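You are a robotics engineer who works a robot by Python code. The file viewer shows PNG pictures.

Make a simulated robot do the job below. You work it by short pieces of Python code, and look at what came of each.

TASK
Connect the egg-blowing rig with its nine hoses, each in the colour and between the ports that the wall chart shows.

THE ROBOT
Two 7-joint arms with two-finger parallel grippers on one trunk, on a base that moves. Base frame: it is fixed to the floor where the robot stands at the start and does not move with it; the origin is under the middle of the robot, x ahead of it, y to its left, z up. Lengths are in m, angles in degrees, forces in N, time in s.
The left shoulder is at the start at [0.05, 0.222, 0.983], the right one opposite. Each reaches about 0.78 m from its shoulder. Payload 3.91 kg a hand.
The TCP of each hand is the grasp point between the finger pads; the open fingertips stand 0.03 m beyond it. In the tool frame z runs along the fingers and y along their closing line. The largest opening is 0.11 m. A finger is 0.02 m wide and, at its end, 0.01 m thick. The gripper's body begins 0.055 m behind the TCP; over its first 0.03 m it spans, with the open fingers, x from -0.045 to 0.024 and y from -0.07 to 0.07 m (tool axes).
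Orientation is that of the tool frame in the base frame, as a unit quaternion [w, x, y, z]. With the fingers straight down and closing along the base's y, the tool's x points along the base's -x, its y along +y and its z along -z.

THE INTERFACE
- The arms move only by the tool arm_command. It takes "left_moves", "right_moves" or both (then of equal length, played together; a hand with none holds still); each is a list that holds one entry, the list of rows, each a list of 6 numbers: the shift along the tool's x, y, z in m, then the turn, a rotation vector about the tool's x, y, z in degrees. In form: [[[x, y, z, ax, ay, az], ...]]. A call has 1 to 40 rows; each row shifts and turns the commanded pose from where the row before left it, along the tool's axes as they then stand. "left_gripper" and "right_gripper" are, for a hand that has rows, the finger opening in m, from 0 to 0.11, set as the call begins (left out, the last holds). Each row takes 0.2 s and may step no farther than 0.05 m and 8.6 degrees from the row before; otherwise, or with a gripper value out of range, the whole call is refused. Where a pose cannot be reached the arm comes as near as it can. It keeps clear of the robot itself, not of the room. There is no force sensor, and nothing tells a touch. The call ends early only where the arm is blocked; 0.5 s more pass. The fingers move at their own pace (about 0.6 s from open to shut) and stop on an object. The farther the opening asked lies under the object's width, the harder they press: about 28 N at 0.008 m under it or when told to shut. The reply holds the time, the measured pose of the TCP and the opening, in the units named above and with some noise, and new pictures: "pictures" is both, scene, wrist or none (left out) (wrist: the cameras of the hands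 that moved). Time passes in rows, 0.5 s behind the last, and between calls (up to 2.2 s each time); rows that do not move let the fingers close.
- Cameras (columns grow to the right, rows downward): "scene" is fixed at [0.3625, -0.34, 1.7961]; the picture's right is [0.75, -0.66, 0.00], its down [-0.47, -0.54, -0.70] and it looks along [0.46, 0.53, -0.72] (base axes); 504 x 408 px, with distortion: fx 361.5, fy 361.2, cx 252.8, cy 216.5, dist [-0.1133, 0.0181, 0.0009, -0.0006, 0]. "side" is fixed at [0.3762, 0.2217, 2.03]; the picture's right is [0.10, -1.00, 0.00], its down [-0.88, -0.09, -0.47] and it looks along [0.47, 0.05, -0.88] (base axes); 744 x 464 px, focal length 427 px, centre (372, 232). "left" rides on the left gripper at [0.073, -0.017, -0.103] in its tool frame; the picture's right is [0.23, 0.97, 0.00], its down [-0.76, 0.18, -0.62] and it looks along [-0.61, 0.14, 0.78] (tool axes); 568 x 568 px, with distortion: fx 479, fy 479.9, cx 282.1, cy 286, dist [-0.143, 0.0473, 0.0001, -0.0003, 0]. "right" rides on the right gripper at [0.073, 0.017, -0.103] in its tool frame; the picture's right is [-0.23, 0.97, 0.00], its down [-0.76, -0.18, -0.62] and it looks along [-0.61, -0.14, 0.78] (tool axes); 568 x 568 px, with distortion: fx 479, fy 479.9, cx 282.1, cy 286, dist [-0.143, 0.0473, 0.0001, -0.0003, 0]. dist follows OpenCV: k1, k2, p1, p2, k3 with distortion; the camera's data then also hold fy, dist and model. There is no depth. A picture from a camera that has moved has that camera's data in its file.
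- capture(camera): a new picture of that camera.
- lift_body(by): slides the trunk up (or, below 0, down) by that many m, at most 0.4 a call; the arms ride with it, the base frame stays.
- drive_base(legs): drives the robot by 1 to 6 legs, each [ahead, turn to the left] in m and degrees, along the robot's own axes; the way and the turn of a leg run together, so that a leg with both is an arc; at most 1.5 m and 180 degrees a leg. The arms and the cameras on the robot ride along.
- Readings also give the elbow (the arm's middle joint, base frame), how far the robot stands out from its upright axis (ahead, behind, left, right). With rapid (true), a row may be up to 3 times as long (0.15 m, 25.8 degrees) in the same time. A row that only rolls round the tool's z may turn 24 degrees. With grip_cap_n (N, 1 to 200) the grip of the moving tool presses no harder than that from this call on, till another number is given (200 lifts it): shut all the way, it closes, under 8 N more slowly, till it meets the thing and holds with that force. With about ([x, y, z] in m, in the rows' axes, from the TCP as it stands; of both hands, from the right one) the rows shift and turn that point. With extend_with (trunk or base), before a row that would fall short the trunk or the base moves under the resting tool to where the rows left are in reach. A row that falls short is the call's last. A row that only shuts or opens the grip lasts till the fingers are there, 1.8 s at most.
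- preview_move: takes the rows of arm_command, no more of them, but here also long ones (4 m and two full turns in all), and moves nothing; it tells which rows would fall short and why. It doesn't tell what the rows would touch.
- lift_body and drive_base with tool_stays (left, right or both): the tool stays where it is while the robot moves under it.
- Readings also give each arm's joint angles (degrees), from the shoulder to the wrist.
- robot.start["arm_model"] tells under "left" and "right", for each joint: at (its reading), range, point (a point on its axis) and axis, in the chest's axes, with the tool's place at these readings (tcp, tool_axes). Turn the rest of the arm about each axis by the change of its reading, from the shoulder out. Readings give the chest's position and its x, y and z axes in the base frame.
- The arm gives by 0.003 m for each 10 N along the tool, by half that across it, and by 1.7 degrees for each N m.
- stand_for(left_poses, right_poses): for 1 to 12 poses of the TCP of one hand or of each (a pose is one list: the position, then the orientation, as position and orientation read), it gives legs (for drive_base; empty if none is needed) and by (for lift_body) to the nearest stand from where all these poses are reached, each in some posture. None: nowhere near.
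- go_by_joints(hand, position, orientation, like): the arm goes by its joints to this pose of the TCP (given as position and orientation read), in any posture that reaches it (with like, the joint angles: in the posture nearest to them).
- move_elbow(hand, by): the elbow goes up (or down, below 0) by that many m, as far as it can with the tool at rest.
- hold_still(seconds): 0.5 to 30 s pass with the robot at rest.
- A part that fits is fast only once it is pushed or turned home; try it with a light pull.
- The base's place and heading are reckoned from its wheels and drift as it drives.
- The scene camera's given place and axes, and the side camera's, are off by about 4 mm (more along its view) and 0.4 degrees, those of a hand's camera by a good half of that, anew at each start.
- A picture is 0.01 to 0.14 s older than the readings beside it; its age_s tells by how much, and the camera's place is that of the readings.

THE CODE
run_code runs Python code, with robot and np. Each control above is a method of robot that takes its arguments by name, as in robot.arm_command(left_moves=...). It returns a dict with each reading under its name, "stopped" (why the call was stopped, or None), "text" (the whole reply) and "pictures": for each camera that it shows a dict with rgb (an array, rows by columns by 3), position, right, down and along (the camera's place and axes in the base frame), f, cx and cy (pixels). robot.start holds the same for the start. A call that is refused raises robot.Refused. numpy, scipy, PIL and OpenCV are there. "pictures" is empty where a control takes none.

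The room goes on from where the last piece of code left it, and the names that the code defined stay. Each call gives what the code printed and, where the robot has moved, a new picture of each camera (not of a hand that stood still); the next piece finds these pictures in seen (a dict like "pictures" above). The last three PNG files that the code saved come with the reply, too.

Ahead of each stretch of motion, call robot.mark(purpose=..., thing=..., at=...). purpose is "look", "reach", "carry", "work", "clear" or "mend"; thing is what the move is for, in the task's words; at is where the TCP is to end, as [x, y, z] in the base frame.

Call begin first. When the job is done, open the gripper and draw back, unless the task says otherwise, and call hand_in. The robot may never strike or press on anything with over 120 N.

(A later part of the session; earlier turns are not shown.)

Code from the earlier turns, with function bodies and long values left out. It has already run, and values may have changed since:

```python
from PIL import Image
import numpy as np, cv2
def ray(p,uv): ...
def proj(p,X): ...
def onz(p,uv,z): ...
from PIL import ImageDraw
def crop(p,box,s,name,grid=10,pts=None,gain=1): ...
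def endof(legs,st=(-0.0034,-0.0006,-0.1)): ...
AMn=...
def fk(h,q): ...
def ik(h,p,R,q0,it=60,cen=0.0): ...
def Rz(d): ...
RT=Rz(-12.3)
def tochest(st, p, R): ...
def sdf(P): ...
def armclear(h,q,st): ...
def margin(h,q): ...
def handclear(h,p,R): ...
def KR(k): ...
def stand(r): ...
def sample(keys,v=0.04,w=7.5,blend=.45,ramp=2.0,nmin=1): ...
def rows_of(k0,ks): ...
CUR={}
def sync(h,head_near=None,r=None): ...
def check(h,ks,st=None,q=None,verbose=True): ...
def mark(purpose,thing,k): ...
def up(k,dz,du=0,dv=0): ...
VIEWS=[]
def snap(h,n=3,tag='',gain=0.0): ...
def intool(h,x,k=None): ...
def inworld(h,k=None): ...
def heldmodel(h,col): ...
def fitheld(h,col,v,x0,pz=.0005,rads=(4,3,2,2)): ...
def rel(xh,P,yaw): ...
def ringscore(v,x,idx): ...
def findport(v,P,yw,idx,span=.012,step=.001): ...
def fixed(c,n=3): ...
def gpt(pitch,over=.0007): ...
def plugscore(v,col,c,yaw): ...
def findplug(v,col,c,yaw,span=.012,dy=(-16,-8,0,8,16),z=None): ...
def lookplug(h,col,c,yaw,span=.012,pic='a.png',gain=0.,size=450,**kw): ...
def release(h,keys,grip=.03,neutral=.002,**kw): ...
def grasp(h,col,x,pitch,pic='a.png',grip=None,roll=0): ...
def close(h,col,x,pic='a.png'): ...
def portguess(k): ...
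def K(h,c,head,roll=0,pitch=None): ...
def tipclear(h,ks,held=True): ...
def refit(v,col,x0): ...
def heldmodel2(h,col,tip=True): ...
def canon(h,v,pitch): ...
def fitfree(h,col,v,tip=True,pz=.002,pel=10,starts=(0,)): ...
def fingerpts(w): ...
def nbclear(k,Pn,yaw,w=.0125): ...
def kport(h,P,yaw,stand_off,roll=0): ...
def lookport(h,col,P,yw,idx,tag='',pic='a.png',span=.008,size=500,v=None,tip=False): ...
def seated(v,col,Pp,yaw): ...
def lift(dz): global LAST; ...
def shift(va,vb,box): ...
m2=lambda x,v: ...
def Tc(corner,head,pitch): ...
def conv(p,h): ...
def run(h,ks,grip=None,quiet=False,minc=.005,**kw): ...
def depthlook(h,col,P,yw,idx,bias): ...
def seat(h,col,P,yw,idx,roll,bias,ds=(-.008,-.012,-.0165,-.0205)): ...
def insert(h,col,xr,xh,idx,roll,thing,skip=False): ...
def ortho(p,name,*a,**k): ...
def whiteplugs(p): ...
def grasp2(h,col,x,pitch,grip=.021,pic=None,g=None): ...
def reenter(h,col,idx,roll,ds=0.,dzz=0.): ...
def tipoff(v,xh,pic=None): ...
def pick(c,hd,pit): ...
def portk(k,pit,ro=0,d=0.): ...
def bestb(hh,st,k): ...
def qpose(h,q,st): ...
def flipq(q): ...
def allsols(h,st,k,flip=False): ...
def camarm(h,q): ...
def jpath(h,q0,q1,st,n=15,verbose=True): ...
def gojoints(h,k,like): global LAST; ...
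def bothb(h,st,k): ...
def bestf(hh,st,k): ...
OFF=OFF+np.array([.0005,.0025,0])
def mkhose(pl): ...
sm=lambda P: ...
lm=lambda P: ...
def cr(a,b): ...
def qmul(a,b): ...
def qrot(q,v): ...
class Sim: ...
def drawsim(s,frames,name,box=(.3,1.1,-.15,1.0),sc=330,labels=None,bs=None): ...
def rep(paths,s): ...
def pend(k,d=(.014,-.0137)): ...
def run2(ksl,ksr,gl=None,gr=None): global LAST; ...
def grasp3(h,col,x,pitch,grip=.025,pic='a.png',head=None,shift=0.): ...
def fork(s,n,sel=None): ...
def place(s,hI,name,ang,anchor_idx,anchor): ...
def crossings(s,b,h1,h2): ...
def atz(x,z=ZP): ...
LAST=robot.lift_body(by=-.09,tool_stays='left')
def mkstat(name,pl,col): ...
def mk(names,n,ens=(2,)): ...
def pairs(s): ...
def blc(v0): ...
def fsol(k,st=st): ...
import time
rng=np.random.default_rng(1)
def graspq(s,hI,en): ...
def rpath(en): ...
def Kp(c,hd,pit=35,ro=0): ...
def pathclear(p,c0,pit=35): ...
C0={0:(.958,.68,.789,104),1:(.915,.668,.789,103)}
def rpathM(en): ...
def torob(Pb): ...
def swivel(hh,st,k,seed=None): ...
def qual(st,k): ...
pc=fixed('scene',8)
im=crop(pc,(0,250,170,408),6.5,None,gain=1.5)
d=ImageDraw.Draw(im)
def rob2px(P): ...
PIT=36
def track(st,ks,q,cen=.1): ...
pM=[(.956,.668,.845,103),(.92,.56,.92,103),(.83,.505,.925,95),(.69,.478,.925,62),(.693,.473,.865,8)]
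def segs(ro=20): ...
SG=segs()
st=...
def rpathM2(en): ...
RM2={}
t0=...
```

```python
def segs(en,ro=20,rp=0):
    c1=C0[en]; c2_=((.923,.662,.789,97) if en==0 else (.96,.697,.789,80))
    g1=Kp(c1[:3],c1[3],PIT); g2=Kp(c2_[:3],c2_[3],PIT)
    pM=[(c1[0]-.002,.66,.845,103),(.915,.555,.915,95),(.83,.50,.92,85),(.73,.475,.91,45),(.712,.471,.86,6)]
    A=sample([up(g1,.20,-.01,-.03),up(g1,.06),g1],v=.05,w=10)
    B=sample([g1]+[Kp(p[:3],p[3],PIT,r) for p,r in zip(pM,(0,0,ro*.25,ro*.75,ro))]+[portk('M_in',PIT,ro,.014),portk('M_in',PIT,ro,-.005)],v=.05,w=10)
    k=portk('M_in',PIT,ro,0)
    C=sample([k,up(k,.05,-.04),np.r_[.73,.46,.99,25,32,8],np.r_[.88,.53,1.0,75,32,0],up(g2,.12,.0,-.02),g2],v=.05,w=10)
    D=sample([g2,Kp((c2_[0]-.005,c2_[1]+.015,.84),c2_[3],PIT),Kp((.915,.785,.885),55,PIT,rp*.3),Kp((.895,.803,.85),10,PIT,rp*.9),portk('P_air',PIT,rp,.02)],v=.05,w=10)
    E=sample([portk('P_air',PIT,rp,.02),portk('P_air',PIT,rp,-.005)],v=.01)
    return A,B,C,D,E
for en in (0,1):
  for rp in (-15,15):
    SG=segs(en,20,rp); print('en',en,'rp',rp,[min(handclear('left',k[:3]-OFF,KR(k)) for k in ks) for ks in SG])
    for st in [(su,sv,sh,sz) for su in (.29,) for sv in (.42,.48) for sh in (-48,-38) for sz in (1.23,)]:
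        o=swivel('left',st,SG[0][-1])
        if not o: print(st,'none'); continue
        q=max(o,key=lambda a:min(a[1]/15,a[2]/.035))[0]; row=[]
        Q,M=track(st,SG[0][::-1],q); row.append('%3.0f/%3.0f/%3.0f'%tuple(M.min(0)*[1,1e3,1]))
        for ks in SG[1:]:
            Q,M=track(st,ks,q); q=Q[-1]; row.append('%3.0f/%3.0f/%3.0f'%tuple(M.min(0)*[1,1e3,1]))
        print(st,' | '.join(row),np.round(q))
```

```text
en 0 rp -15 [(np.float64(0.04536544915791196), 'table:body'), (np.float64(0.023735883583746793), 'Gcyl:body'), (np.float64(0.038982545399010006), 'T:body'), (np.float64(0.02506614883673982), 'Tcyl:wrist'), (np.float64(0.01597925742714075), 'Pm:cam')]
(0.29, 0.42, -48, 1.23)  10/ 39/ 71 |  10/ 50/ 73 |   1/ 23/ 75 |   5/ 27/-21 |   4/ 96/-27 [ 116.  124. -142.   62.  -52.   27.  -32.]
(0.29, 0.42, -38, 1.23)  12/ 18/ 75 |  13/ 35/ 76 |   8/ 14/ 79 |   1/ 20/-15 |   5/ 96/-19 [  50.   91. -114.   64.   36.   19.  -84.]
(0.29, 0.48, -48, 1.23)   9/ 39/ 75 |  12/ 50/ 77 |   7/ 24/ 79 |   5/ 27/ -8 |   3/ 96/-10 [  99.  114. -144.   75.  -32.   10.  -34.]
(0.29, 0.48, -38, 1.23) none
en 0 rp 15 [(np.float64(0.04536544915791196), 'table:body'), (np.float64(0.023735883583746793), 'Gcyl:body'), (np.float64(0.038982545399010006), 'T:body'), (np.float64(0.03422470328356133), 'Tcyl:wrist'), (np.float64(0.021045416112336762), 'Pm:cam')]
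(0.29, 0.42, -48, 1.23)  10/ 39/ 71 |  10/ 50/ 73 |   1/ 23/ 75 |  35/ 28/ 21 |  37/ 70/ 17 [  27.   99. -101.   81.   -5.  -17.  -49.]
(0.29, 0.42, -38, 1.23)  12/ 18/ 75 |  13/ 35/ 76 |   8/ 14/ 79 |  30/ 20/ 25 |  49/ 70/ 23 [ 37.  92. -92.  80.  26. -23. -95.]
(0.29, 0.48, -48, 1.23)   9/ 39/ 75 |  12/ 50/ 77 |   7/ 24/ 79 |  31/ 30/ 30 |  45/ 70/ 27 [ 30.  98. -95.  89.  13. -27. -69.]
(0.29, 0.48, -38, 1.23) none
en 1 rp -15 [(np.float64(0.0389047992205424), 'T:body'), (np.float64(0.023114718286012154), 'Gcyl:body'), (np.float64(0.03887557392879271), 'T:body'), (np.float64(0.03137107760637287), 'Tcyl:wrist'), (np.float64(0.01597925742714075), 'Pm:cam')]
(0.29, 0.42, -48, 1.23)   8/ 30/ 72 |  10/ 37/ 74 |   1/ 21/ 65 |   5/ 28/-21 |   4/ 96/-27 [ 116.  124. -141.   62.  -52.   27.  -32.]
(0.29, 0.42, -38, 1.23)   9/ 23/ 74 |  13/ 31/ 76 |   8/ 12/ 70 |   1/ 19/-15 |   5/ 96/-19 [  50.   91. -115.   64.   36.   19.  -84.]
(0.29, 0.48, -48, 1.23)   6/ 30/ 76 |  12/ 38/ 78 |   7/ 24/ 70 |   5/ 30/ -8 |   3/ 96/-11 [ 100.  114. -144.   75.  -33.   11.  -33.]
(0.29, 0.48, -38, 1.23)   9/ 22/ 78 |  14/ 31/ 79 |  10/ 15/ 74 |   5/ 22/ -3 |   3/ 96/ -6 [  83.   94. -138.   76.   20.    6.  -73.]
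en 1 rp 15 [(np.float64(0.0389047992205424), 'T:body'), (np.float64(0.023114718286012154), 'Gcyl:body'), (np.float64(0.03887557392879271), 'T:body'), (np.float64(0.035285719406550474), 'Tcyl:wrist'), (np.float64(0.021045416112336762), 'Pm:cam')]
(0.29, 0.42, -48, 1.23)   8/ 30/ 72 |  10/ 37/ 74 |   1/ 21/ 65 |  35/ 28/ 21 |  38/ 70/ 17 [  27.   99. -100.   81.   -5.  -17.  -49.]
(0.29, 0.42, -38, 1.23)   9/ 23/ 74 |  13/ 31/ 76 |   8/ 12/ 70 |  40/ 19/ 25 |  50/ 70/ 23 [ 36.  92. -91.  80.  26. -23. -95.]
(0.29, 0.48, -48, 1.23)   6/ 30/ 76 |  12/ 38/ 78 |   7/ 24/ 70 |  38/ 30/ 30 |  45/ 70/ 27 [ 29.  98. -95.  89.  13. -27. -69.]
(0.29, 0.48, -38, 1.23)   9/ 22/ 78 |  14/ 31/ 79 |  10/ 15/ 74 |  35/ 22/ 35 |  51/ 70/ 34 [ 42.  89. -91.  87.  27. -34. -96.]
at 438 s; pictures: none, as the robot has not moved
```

```python
ps=fixed('side')
for uv,z in (((42,220),.9),((0,206),.9),((0,290),.9),((148,306),0.),((100,390),0.),((70,450),0)): print(uv,np.round(RT.T@onz(ps,uv,z),3))
st0=stand(LAST)
legs=[[.02,37],[.115,0],[.02,-59]]; e=endof(legs,st0[:3]); print(e); stF=(e[0],e[1],e[2],1.22)
def ride(k,sa,sb):
    k=np.array(k,float).copy(); d=Rz(sb[2]-sa[2])@np.r_[k[0]-sa[0],k[1]-sa[1],0]; k[0]=sb[0]+d[0]; k[1]=sb[1]+d[1]; k[3]+=sb[2]-sa[2]; return k
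trF=np.r_[.88,.57,1.04,90,34,0]; tr0=ride(trF,stF,st0); print(tr0)
h='left'
keys=[np.r_[.50,.28,.94,10,36,0],np.r_[.56,.50,1.03,55,35,0],tr0]
ks=release(h,keys,v=.045,w=7.5); qT=check(h,ks)
print(robot.preview_move(left_moves=[rows_of(CUR[h],ks)])['text'])
qR=np.array(LAST['right_joint angles'])
for i in range(3):
    for f in np.linspace(0,1,5)[1:]:
        s_=endof(legs[:i]+[[legs[i][0]*f,legs[i][1]*f]],st0[:3])+(1.218,)
        kl=ride(tr0,st0,s_); kr=ride(CUR['right'],st0,s_)
        print(np.round(s_,3),np.round(kl[:3],2),np.round(kr[:3],2),'%.3f %.3f %.3f %.3f'%(sdf(fingerpts(.03)@KR(kl).T+kl[:3])[0].min(),sdf(fingerpts(.03)@KR(kr).T+kr[:3])[0].min(),armclear('left',qT,s_),armclear('right',qR,s_)))
SG=segs(0,20,15); g1=SG[0][-1]
A=sample([trF,up(g1,.12,-.005,-.02),up(g1,.04),g1],v=.04); Q,M=track(stF,A,qT); print(np.round(np.c_[Q,M*[1,1e3,1]]))
```

```text
(42, 220) [0.631 1.455 0.9  ]
(0, 206) [0.634 1.612 0.9  ]
(0, 290) [0.406 1.418 0.9  ]
(148, 306) [0.629 1.558 0.   ]
(100, 390) [0.218 1.55  0.   ]
(70, 450) [-0.027  1.528  0.   ]
(np.float64(0.28699473782610907), np.float64(0.47004149697368536), np.float64(-47.85690477328508))
[  0.6489   0.7712   1.04   112.      34.       0.    ]
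rows 20 hand (np.float64(0.038), 'A:body', 0) arm 0.118 margin 2 bad [] q [ 111.   78. -118.   99.   79. -113.  -25.]
rows 20 hand (np.float64(0.038), 'A:body', 0) arm 0.118 margin 2 bad [] q [ 111.   78. -118.   99.   79. -113.  -25.]
every row is in reach
[  0.141   0.455 -16.607   1.218] [0.6  0.85 1.04] [0.48 0.08 1.04] 0.228 0.183 0.207 0.327
[ 0.146  0.454 -7.357  1.218] [0.53 0.91 1.04] [0.54 0.14 1.04] 0.228 0.120 0.270 0.279
[0.151 0.453 1.893 1.218] [0.46 0.97 1.04] [0.59 0.2  1.04] 0.233 0.078 0.343 0.243
[ 0.156  0.454 11.143  1.218] [0.38 1.01 1.04] [0.63 0.28 1.04] 0.264 0.076 0.364 0.207
[ 0.184  0.459 11.143  1.218] [0.4  1.02 1.04] [0.66 0.28 1.04] 0.255 0.076 0.365 0.195
[ 0.212  0.465 11.143  1.218] [0.43 1.02 1.04] [0.69 0.29 1.04] 0.249 0.078 0.365 0.181
[ 0.241  0.471 11.143  1.218] [0.46 1.03 1.04] [0.71 0.29 1.04] 0.246 0.089 0.366 0.170
[ 0.269  0.476 11.143  1.218] [0.49 1.04 1.04] [0.74 0.3  1.04] 0.246 0.106 0.366 0.160
[ 0.274  0.476 -3.607  1.218] [0.63 0.96 1.04] [0.69 0.19 1.04] 0.229 0.081 0.275 0.211
[  0.279   0.475 -18.357   1.218] [0.75 0.85 1.04] [0.6  0.09 1.04] 0.190 0.132 0.191 0.263
[  0.283   0.473 -33.107   1.218] [0.83 0.72 1.04] [0.5  0.02 1.04] 0.084 0.210 0.163 0.326
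[  0.287   0.47  -47.857   1.218] [0.88 0.57 1.04] [ 0.38 -0.03  1.04] 0.050 0.234 0.174 0.392
[[ 109.   78. -118.   97.   79. -112.  -25.    3.  168.  112.]
 [ 104.   78. -117.   91.   77. -108.  -27.    7.  153.  108.]
 [  98.   77. -116.   84.   77. -104.  -29.   11.  137.  104.]
 [  92.   75. -114.   74.   78.  -99.  -31.   16.  123.   99.]
 [  84.   71. -112.   65.   80.  -94.  -33.   21.  109.   94.]
 [  76.   68. -110.   58.   81.  -88.  -35.   27.   88.   88.]
 [  69.   64. -108.   50.   83.  -83.  -37.   32.   63.   83.]
 [  63.   60. -105.   43.   84.  -80.  -39.   35.   41.   80.]
 [  60.   58. -103.   39.   84.  -79.  -41.   36.   32.   79.]]
at 438 s; pictures: scene, side
```

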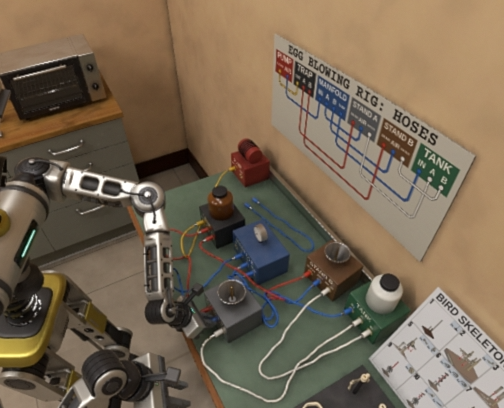

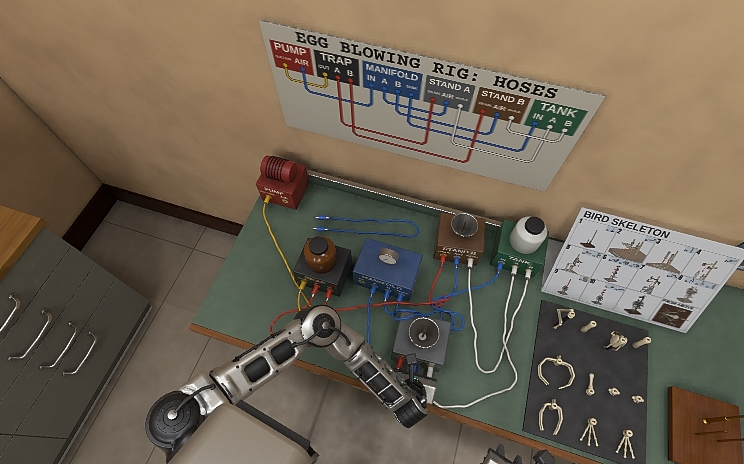

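```python
trF=np.r_[.885,.57,1.04,72,30,0]; tr0=ride(trF,stF,st0)
keys=[np.r_[.505,.28,.935,8,36,0],np.r_[.57,.50,1.02,42,33,0],tr0]
ks=release(h,keys,v=.045,w=7.5); tipclear(h,ks[3:],held=False)
t=robot.preview_move(left_moves=[rows_of(CUR[h],ks)])['text']; assert t.startswith('every'),t
mark('clear','blue hose at Stand A air port',tr0); run(h,ks,grip=.026)
ortho(fixed('side'),'b.png',u0=.38,v0=.05,v1=.9)
print(LAST['stands out'],stand(LAST))
```

```text
rows 19 hand (np.float64(0.038), 'A:body', 0) arm 0.118 margin 6 bad [] q [ 107.   84. -111.  106.   71. -109.  -41.]
fingers/plug (0.026, 'A', 0)
t=442.4 err mm [ 1.1  0.  -2.3] deg [-0.23  0.4   0.1 ] w=0.0263 q=[108.0, 83.6, -113.5, 105.1, 71.7, -107.5, -40.9] zc=1.2246 stop=None
[0.462, 0.293, 0.575, 0.53] (np.float64(0.13658836421693804), np.float64(0.45555446300145175), np.float64(-25.869454972908006), np.float64(1.2246))
at 442 s; pictures: scene, left, side, b.png
```

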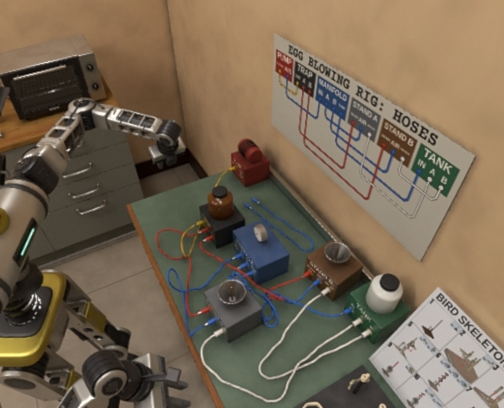

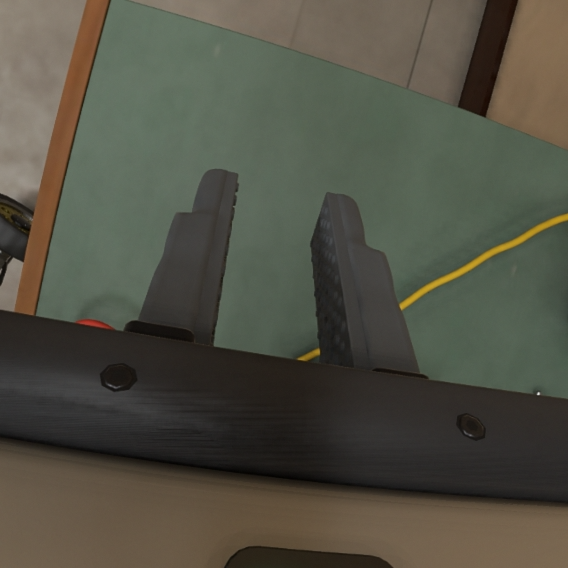

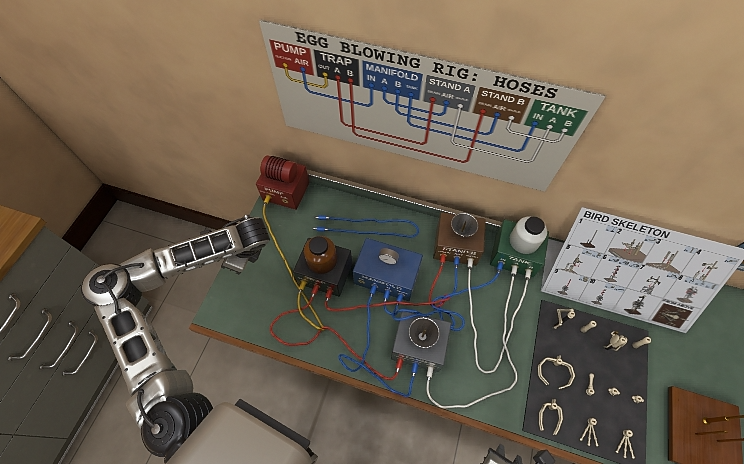

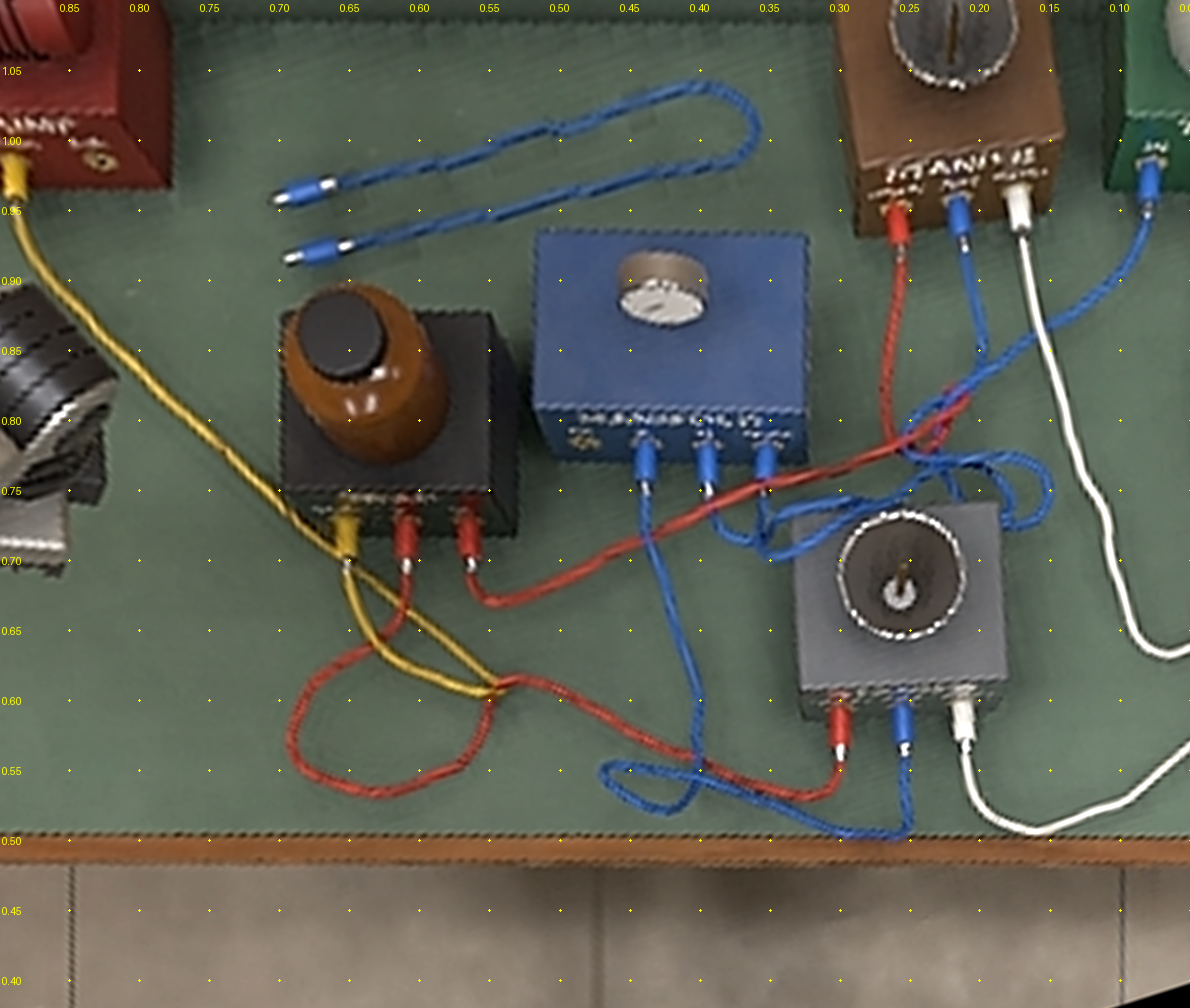

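```python
st0=stand(LAST); g1=pick((.961,.682),104,PIT)
mark('reach','plug of the last blue hose',g1)
LAST=robot.drive_base(legs=legs); print(LAST['stopped'],stand(LAST),LAST['time'])
stN=stand(LAST)
for hh in CUR: print(sync(hh,ride(CUR[hh],st0,stN)[3:]))
v=snap('left'); ortho(v,'a.png',u0=.7,u1=1.12,v0=.45,v1=.95,z=.789,s=2000,gain=1.4)
```

```text
stopped in leg 3: the robot was blocked (the scanner: something stands in the base's way); the commanded pose is now the measured one (np.float64(0.28199615536915246), np.float64(0.47681885277012365), np.float64(-18.31196372676179), np.float64(1.2233)) 451.2
[ 0.6062  0.0929  1.0351 -7.2805 29.5448 -0.1972]
[  0.7539   0.8618   1.039  101.5379  29.9183   0.2875]
at 451 s; pictures: scene, right, left, side, a.png
```

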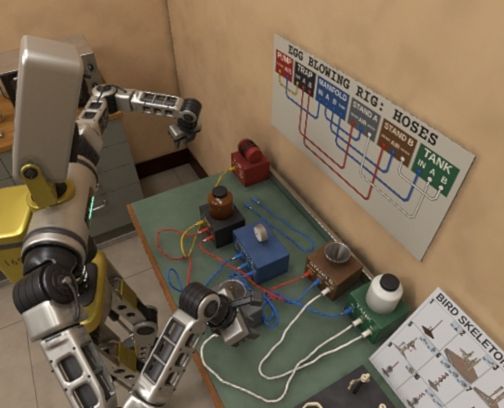

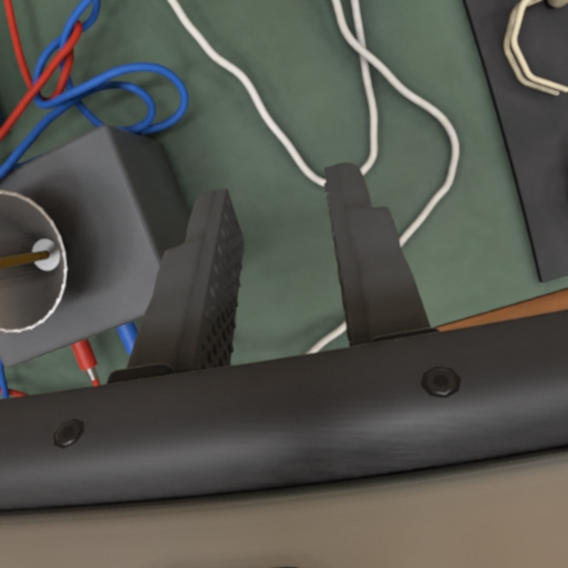

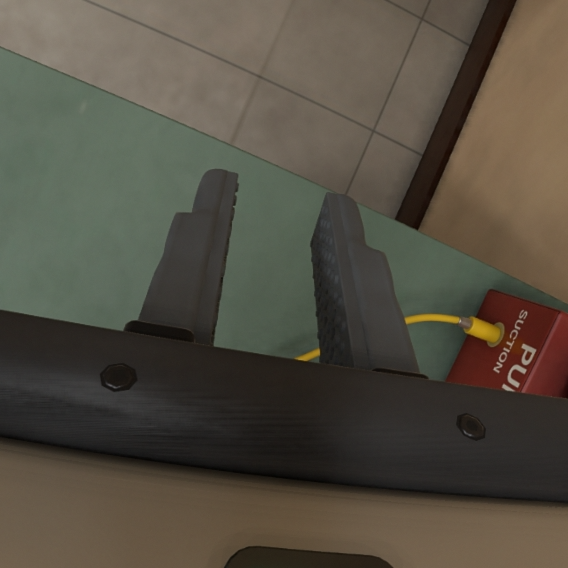

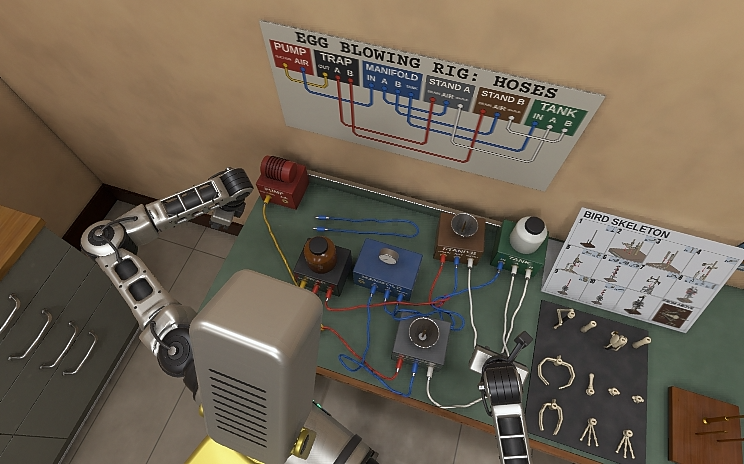

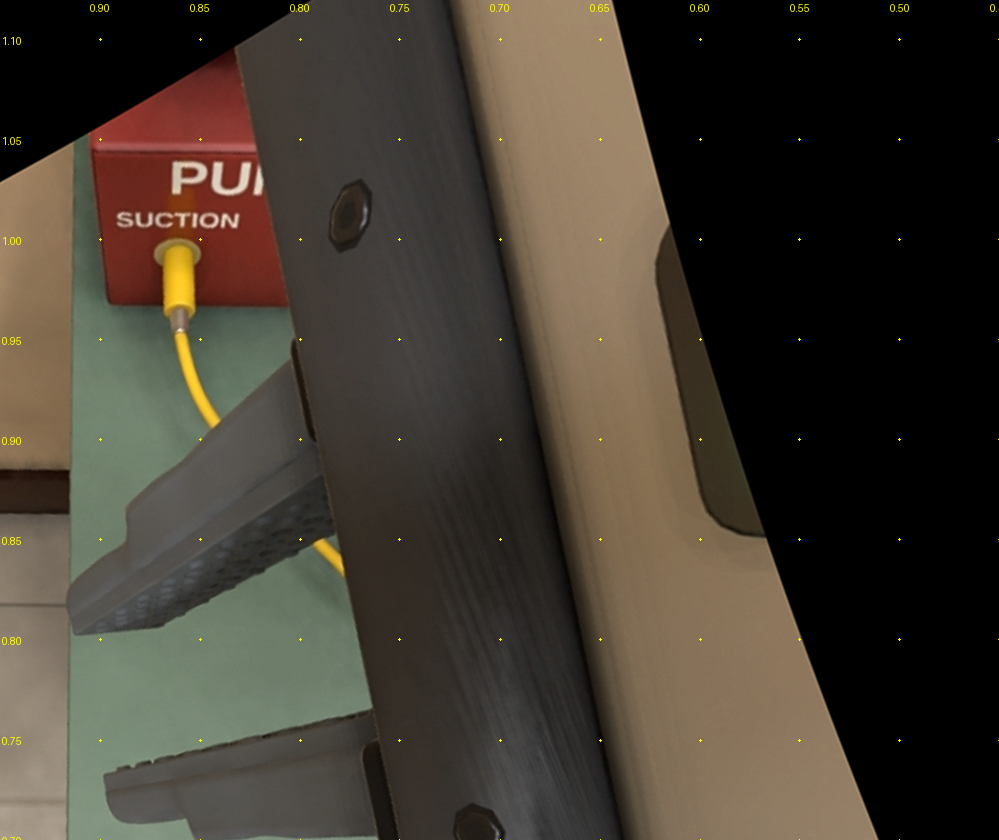

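```python
print(LAST['text'])
pp_=robot.start['pictures']; im=Image.new('RGB',(1136,568)); im.paste(Image.fromarray(pp_['left']['rgb']),(0,0)); im.paste(Image.fromarray(pp_['right']['rgb']),(568,0)); im.save('a.png')
pc=fixed('scene',8); crop(pc,(40,220,230,408),5.5,'b.png',gain=1.5)
print([(i,v['h'],np.round(v['cmd'],2).tolist()) for i,v in enumerate(VIEWS) if v['cmd'][0]<.56 and abs(v['cmd'][3])>60][:40])
```

```text
time: 451.2
left_position: [0.9202, 0.6814, 1.039]
left_orientation: [-0.183, 0.688, 0.678, 0.182]
left_gripper_width: 0.0263
left_joint angles: [107.8, 83.5, -113.3, 105.3, 71.6, -107.6, -40.9]
left_elbow: [0.7282, 0.7993, 1.2303]
right_position: [0.6121, -0.0384, 1.0351]
right_orientation: [0.045, 0.953, -0.164, 0.251]
right_gripper_width: 0.0285
right_joint angles: [26.6, 52.9, -18.7, 127.7, -127.7, 94.2, 31.1]
right_elbow: [0.2737, -0.0591, 1.0665]
trunk travel left (down, up): [-0.466, 0.016]
robot x, y, heading: [0.3786, 0.4089, -30.7]
stands out: [0.463, 0.293, 0.575, 0.53]
chest position: [0.3771, 0.4058, 1.2233]
chest axes: [[0.8606, -0.5092, 0.0], [0.5092, 0.8606, 0.0], [0.0, 0.0, 1.0]]
stopped in leg 3: the robot was blocked (the scanner: something stands in the base's way); the commanded pose is now the measured one
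[(51, 'right', [0.51, 0.15, 0.87, 178.01, -0.07, 0.22]), (52, 'right', [0.51, 0.16, 0.83, 176.41, -0.01, -0.03]), (62, 'right', [0.54, 0.15, 0.85, 179.99, -0.02, -0.09]), (74, 'right', [0.5, 0.11, 0.82, 80.05, 42.16, 0.22]), (104, 'right', [0.51, 0.24, 0.85, -85.12, 35.25, 0.11]), (105, 'right', [0.52, 0.24, 0.81, -87.61, 35.0, 0.0]), (106, 'right', [0.52, 0.24, 0.81, -87.61, 35.0, 0.0]), (119, 'right', [0.51, 0.07, 0.81, 75.0, 50.0, 0.0]), (120, 'right', [0.54, 0.17, 0.84, 67.02, 37.91, -0.01]), (121, 'right', [0.54, 0.17, 0.84, 67.02, 37.91, -0.01]), (122, 'right', [0.54, 0.17, 0.84, 67.02, 37.91, -0.01]), (123, 'right', [0.51, 0.23, 0.84, 107.1, 32.96, 0.11]), (124, 'right', [0.5, 0.23, 0.84, 105.94, 30.95, 0.12]), (125, 'right', [0.5, 0.23, 0.81, 108.0, 35.0, 0.0]), (126, 'right', [0.5, 0.23, 0.81, 108.0, 35.0, 0.0]), (127, 'right', [0.5, 0.22, 0.84, 104.0, 35.03, 0.0]), (128, 'right', [0.49, 0.22, 0.84, 103.89, 35.07, -0.33]), (129, 'left', [0.51, 0.6, 1.29, 154.13, 0.04, -0.11]), (137, 'left', [0.51, 0.6, 1.29, 154.13, 0.04, -0.11]), (138, 'left', [0.51, 0.6, 1.29, 154.13, 0.04, -0.11]), (151, 'left', [0.55, 0.68, 0.85, -151.04, 35.9, 0.03]), (152, 'left', [0.55, 0.68, 0.81, -151.47, 36.0, 0.0]), (153, 'left', [0.55, 0.68, 0.81, -151.47, 36.0, 0.0]), (189, 'left', [0.55, 0.89, 0.91, 183.06, 31.92, 0.0]), (190, 'left', [0.55, 0.88, 0.81, 183.55, 37.0, 0.0]), (191, 'left', [0.55, 0.88, 0.81, 183.55, 37.0, 0.0]), (201, 'left', [0.51, 0.85, 0.85, 109.89, 35.99, -0.12]), (202, 'left', [0.52, 0.84, 0.81, 112.77, 36.0, 0.0]), (203, 'left', [0.52, 0.84, 0.81, 112.77, 36.0, 0.0])]
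at 451 s; pictures: a.png, b.png
```

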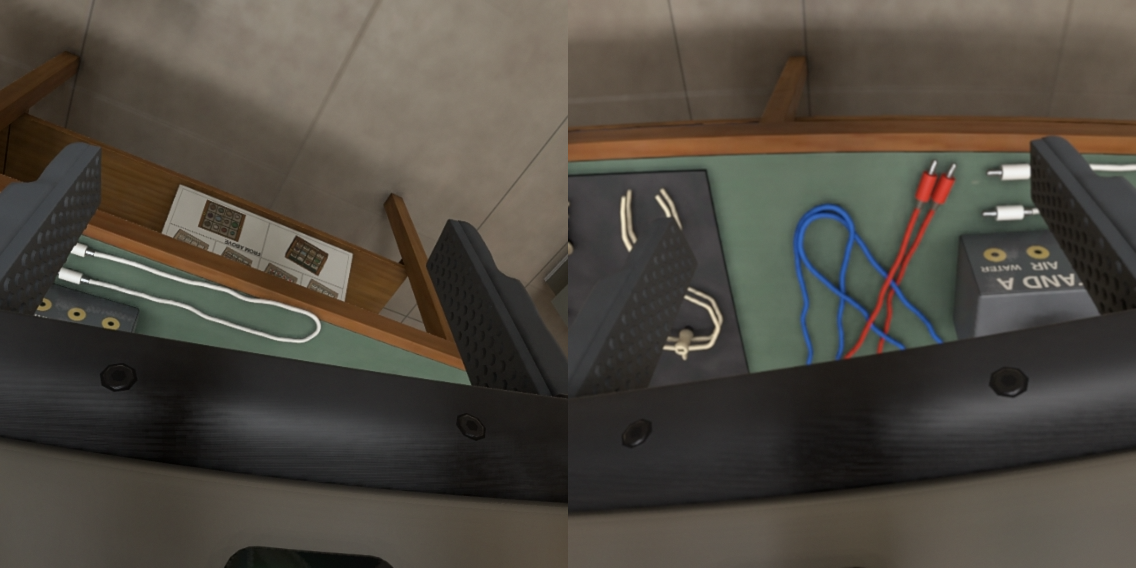

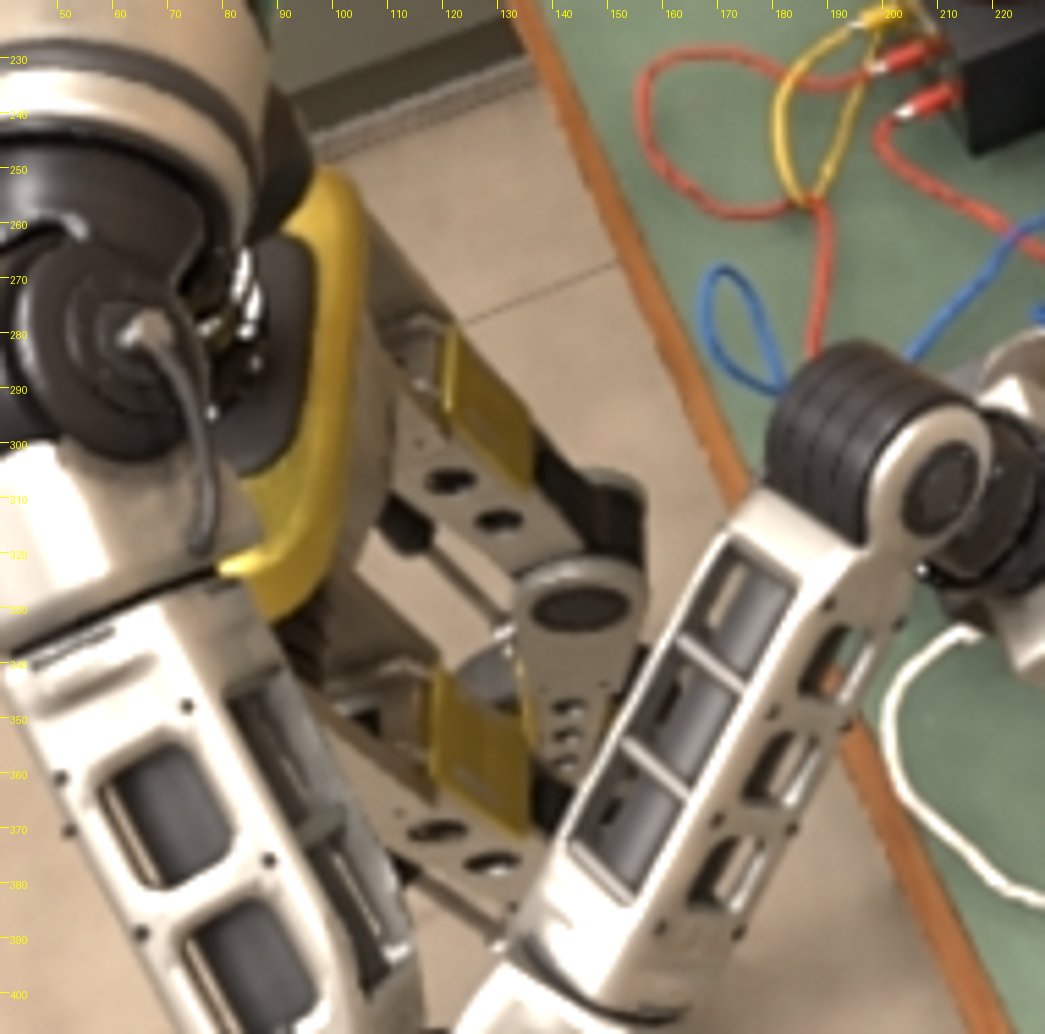

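```python
L0=pp_['left']; R0=pp_['right']
# table leg feet on the floor, shelf edge
print('foot mid (L)',np.round(RT.T@onz(L0,(77,62),0),3),'foot mid (R)',np.round(RT.T@onz(R0,(233,60),0),3),'foot left',np.round(RT.T@onz(L0,(392,198),0),3))
for z in (.15,.2,.25,.3,.35): print(z,[np.round(RT.T@onz(L0,uv,z),3).tolist() for uv in ((27,114),(180,184),(402,262))])
crop(L0,(0,40,480,380),2.6,'a.png',gain=1.6,grid=20)
im=Image.new('RGB',(1400,700)); im.paste(crop(VIEWS[201],(0,180,140,350),4,None,gain=1.8),(0,0)); im.paste(crop(VIEWS[202],(0,180,140,350),4,None,gain=1.8),(600,0)); im.save('b.png')
stA=(0.1365,0.4564,-25.86); stB=stand(LAST)
def robray(p,uv,st):
    o,d=ray(p,uv); R=Rz(st[2]).T@RT.T; return R@o-Rz(st[2]).T@[st[0],st[1],0],R@d
def tri2(r1,r2):
    A=np.c_[r1[1],-r2[1]]; t=np.linalg.lstsq(A,r2[0]-r1[0],rcond=None)[0]; a,b=r1[0]+r1[1]*t[0],r2[0]+r2[1]*t[1]; return np.round((a+b)/2,3),round(np.linalg.norm(a-b),3)
print('knee inner disc',tri2(robray(pc,(115.5,353),stA),robray(pc,(145,330.5),stB)))
print('thigh hole',tri2(robray(pc,(99,337.3),stA),robray(pc,(130,314.3),stB)))
print('thigh plate corner',tri2(robray(pc,(90.5,301),stA),robray(pc,(123.5,279),stB)))
print('knee outer front',tri2(robray(pc,(131.5,333),stA),robray(pc,(156.5,310),stB)))
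```

```text
foot mid (L) [ 0.603 -0.034 -0.   ] foot mid (R) [ 0.588 -0.046  0.   ] foot left [0.598 0.889 0.   ]
0.15 [[0.713, -0.079, 0.15], [0.738, 0.316, 0.15], [0.701, 0.958, 0.15]]
0.2 [[0.686, -0.061, 0.2], [0.71, 0.316, 0.2], [0.675, 0.928, 0.2]]
0.25 [[0.66, -0.043, 0.25], [0.683, 0.316, 0.25], [0.649, 0.899, 0.25]]
0.3 [[0.634, -0.025, 0.3], [0.655, 0.316, 0.3], [0.623, 0.869, 0.3]]
0.35 [[0.607, -0.007, 0.35], [0.628, 0.316, 0.35], [0.597, 0.84, 0.35]]
knee inner disc (array([0.058, 0.093, 0.432]), np.float64(0.007))
thigh hole (array([0.028, 0.102, 0.556]), np.float64(0.01))
thigh plate corner (array([0.042, 0.152, 0.723]), np.float64(0.002))
knee outer front (array([0.107, 0.179, 0.432]), np.float64(0.01))
at 451 s; pictures: a.png, b.png
```

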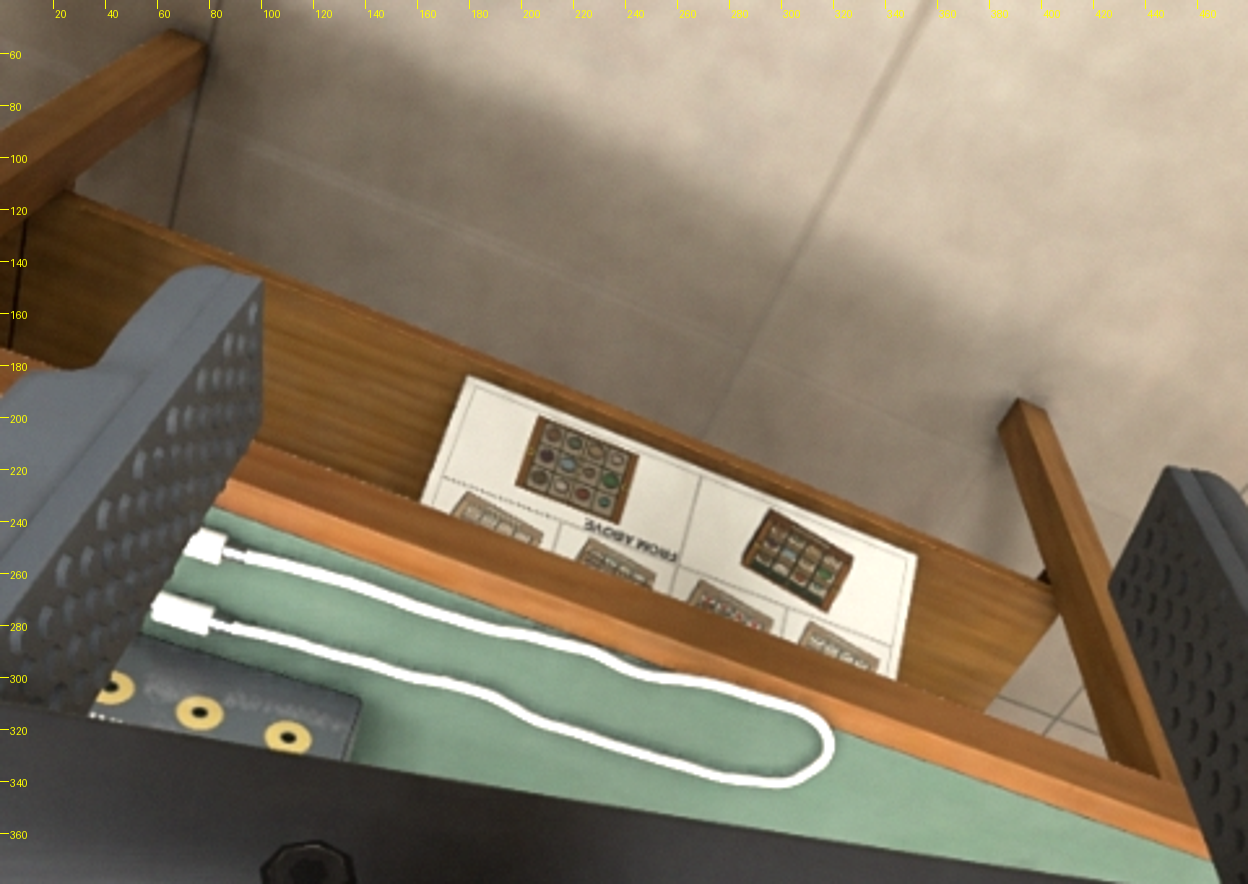

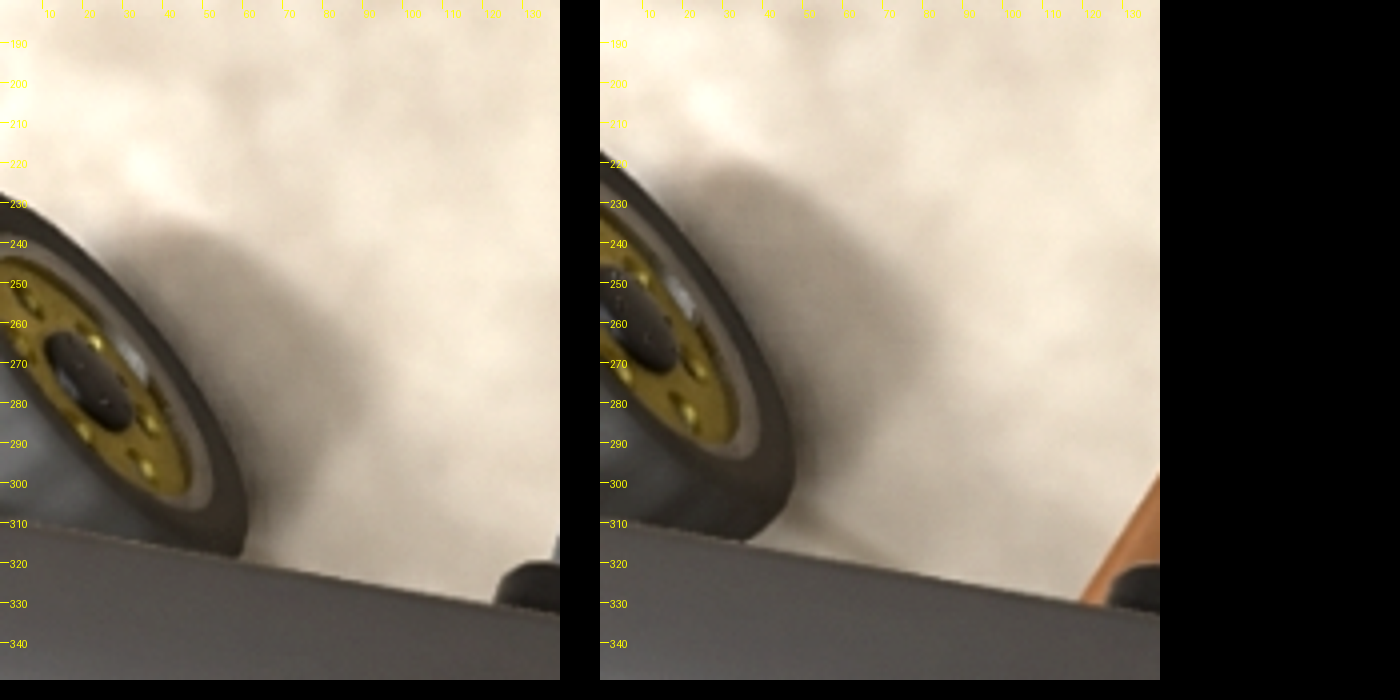

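```python
for en in (0,1):
    SG=segs(en,20,15); print('en',en)
    for st in [(.276,.479,sh,1.223) for sh in (-48,-52,-56,-60)]:
        o=swivel('left',st,SG[0][-1])
        if not o: print(st,'none'); continue
        q=max(o,key=lambda a:min(a[1]/15,a[2]/.035))[0]; row=[]; q0=q
        Q,M=track(st,SG[0][::-1],q); row.append('%3.0f/%3.0f/%3.0f'%tuple(M.min(0)*[1,1e3,1]))
        for ks in SG[1:]:
            Q,M=track(st,ks,q); q=Q[-1]; row.append('%3.0f/%3.0f/%3.0f'%tuple(M.min(0)*[1,1e3,1]))
        print(st,' | '.join(row),np.round(q0),np.round(q))
for sh in (-18,-35,-52):
    print(sh,[round(.276+(Rz(sh)@[x,y,0])[0],3) for x,y in ((.11,.18),(.045,.16),(.13,.25),(.03,.15))])
```

```text
en 0
(0.276, 0.479, -48, 1.223)   9/ 28/ 76 |  12/ 41/ 78 |   8/ 19/ 79 |  30/ 25/ 28 |  45/ 70/ 25 [  65.   51. -124.   30.  102.  -75.  -45.] [ 32.  98. -95.  87.  18. -25. -75.]
(0.276, 0.479, -52, 1.223)   8/ 36/ 74 |  11/ 47/ 76 |   7/ 22/ 77 |  32/ 28/ 26 |  40/ 70/ 23 [  65.   58. -124.   36.  102.  -73.  -43.] [ 28. 101. -99.  87.   8. -23. -60.]
(0.276, 0.479, -56, 1.223)   8/ 41/ 72 |  10/ 51/ 74 |   5/ 26/ 75 |  33/ 32/ 25 |  35/ 70/ 22 [  64.   65. -124.   40.  102.  -71.  -42.] [  25.  102. -104.   86.   -5.  -22.  -41.]
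(0.276, 0.479, -60, 1.223)  10/ 47/ 70 |   9/ 52/ 72 |   2/ 29/ 72 |  27/ 35/ 25 |  29/ 70/ 22 [  62.   70. -124.   44.  104.  -68.  -41.] [  21.  103. -108.   85.  -19.  -22.  -20.]
en 1
(0.276, 0.479, -48, 1.223)   6/ 25/ 76 |  12/ 33/ 78 |   8/ 19/ 70 |  39/ 25/ 28 |  46/ 70/ 25 [  73.   60. -126.   55.   93.  -74.  -30.] [ 31.  98. -94.  87.  18. -25. -75.]
(0.276, 0.479, -52, 1.223)   5/ 28/ 75 |  11/ 36/ 77 |   7/ 22/ 68 |  37/ 29/ 26 |  41/ 70/ 23 [  72.   67. -126.   59.   92.  -73.  -29.] [ 27. 101. -98.  87.   8. -23. -59.]
(0.276, 0.479, -56, 1.223)   6/ 31/ 73 |  10/ 39/ 75 |   5/ 25/ 65 |  33/ 32/ 25 |  35/ 70/ 22 [  70.   73. -125.   61.   92.  -71.  -28.] [  24.  102. -103.   86.   -5.  -22.  -41.]
(0.276, 0.479, -60, 1.223)   9/ 35/ 70 |   9/ 42/ 73 |   2/ 28/ 62 |  27/ 36/ 26 |  30/ 70/ 22 [  68.   78. -125.   64.   93.  -69.  -28.] [  20.  103. -108.   85.  -19.  -22.  -20.]
-18 [np.float64(0.436), np.float64(0.368), np.float64(0.477), np.float64(0.351)]
-35 [np.float64(0.469), np.float64(0.405), np.float64(0.526), np.float64(0.387)]
-52 [np.float64(0.486), np.float64(0.43), np.float64(0.553), np.float64(0.413)]
at 451 s; pictures: none, as the robot has not moved
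```

```python
st0=stand(LAST)
LAST=robot.drive_base(legs=[[-.008,-34.5]]); print(LAST['stopped'],stand(LAST),LAST['time'])
stN=stand(LAST)
for hh in CUR: print(sync(hh,ride(CUR[hh],st0,stN)[3:]))
v=snap('left'); ortho(v,'a.png',u0=.7,u1=1.12,v0=.45,v1=.95,z=.789,s=2000,gain=1.4)
```

```text
stopped in leg 1: the robot was blocked (the scanner: something stands in the base's way); the commanded pose is now the measured one (np.float64(0.28199615536915246), np.float64(0.47681885277012365), np.float64(-19.067635707890865), np.float64(1.2233)) 453.5
[ 0.6014  0.0882  1.0355 -8.0923 29.5584 -0.0997]
[  0.7588   0.8552   1.0383 100.9116  29.9147   0.4548]
at 454 s; pictures: scene, right, left, side, a.png
```

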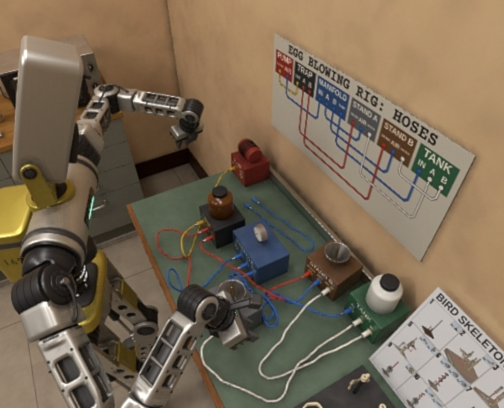

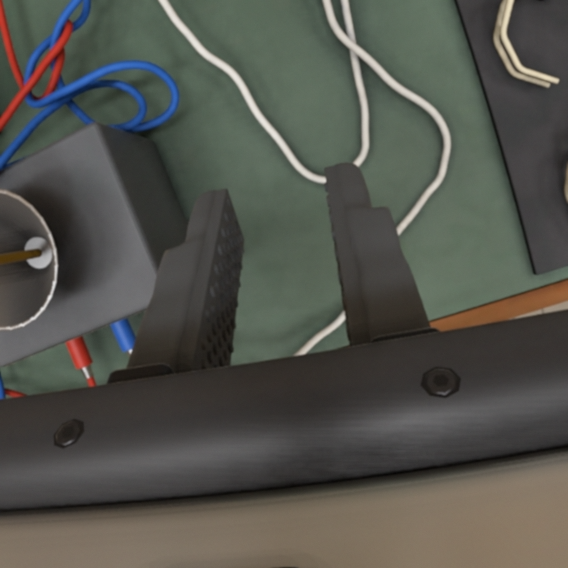

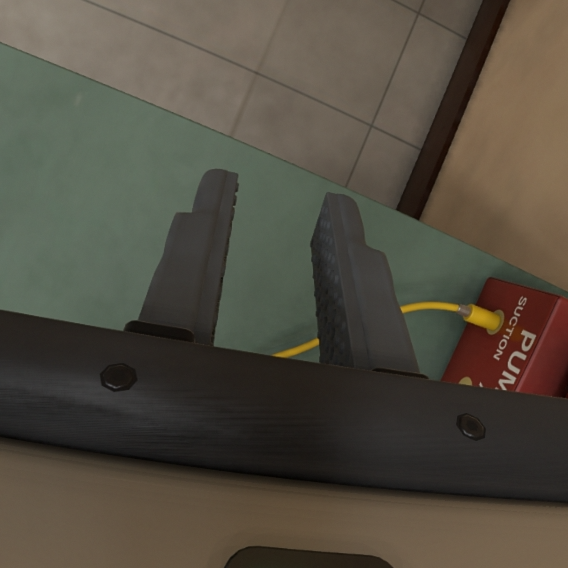

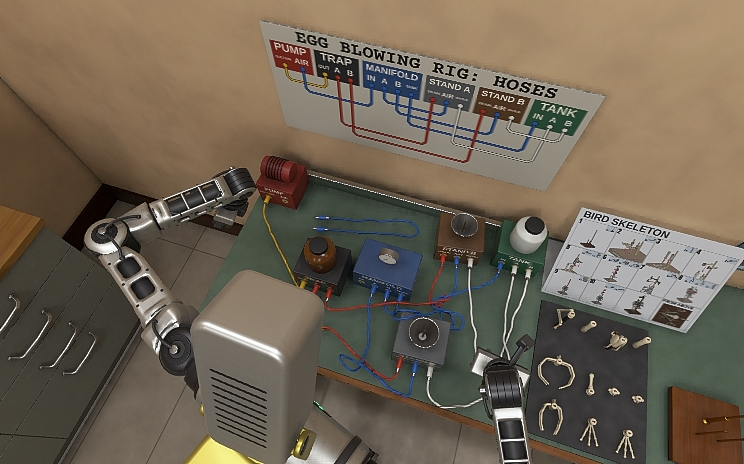

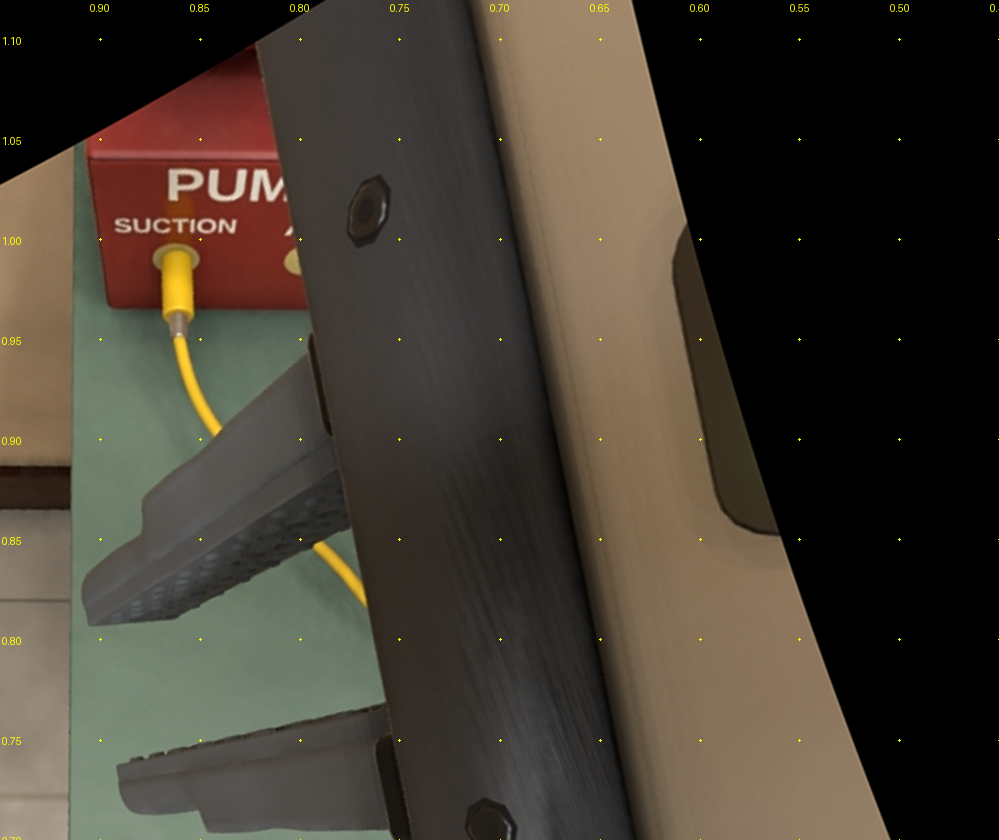

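```python
pc=fixed('scene',8); ps=fixed('side',8)
def circ(c,r,z,n=60): t=np.linspace(0,2*np.pi,n); return np.c_[c[0]+r*np.cos(t),c[1]+r*np.sin(t),np.full(n,z)]
def ov(p,box,sc,sets,name,gain=1.4):
    im=crop(p,box,sc,None,gain=gain); d=ImageDraw.Draw(im)
    for P_,col in sets:
        for a in (proj(p,P_@RT.T)-box[:2]+.5)*sc: d.ellipse([a[0]-1,a[1]-1,a[0]+1,a[1]+1],fill=col)
    if name: im.save(name)
    return im
print('cap centre',np.round(tri2(*[(RT.T@o,RT.T@d) for o,d in (ray(pc,(219.3,191.5)),ray(ps,(318.3,244.3)))])[0],3))
c=(.767,.596); sets=[(circ(c,.0245,.985),(0,255,255)),(circ(c,.042,.96),(255,0,255)),(circ(c,.042,.877),(0,255,0))]
im=Image.new('RGB',(1400,700)); im.paste(ov(pc,(190,175,250,235),11,sets,None),(0,0)); im.paste(ov(ps,(290,225,350,285),11,sets,None),(700,0)); im.save('a.png')
st=stand(LAST); q=np.array(LAST['left_joint angles']); P_,R_,pts,axs=fk('left',q); Wd=pts@Rz(st[2]).T+[st[0],st[1],st[3]]; Ax=axs@Rz(st[2]).T
print(np.round(Wd,3),np.round(Ax,2),np.linalg.norm(pts[3]-pts[1]),np.linalg.norm(pts[5]-pts[3]))
f=Ax[4]*np.sign(Ax[4]@(Wd[5]-Wd[3])); e1=Ax[5]; e2=np.cross(f,e1); t=np.linspace(0,2*np.pi,40)
sets=[(Wd[5]-f*s_+.04*(np.outer(np.cos(t),e1)+np.outer(np.sin(t),e2)),col) for s_,col in ((0,(255,0,255)),(.07,(0,255,255)),(.14,(0,255,0)),(.2,(255,255,0)))]
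im=Image.new('RGB',(1500,1000)); im.paste(ov(pc,(85,75,215,155),9,sets,None),(0,0)); im.save('b.png'); ov(ps,(120,150,270,250),8,sets,'c.png')
```

```text
cap centre [0.769 0.597 0.985]
[[0.381 0.61  1.223]
 [0.402 0.67  1.223]
 [0.44  0.751 1.226]
 [0.547 0.931 1.232]
 [0.63  0.887 1.222]
 [0.778 0.76  1.202]
 [0.772 0.787 1.154]] [[-0.33 -0.95  0.  ]
 [-0.29  0.1   0.95]
 [-0.43 -0.9  -0.03]
 [-0.07  0.07 -0.99]
 [-0.76  0.65  0.1 ]
 [-0.64 -0.7  -0.32]
 [ 0.1  -0.49  0.87]] 0.2982789501537927 0.2887074701887652
at 454 s; pictures: a.png, b.png, c.png
```

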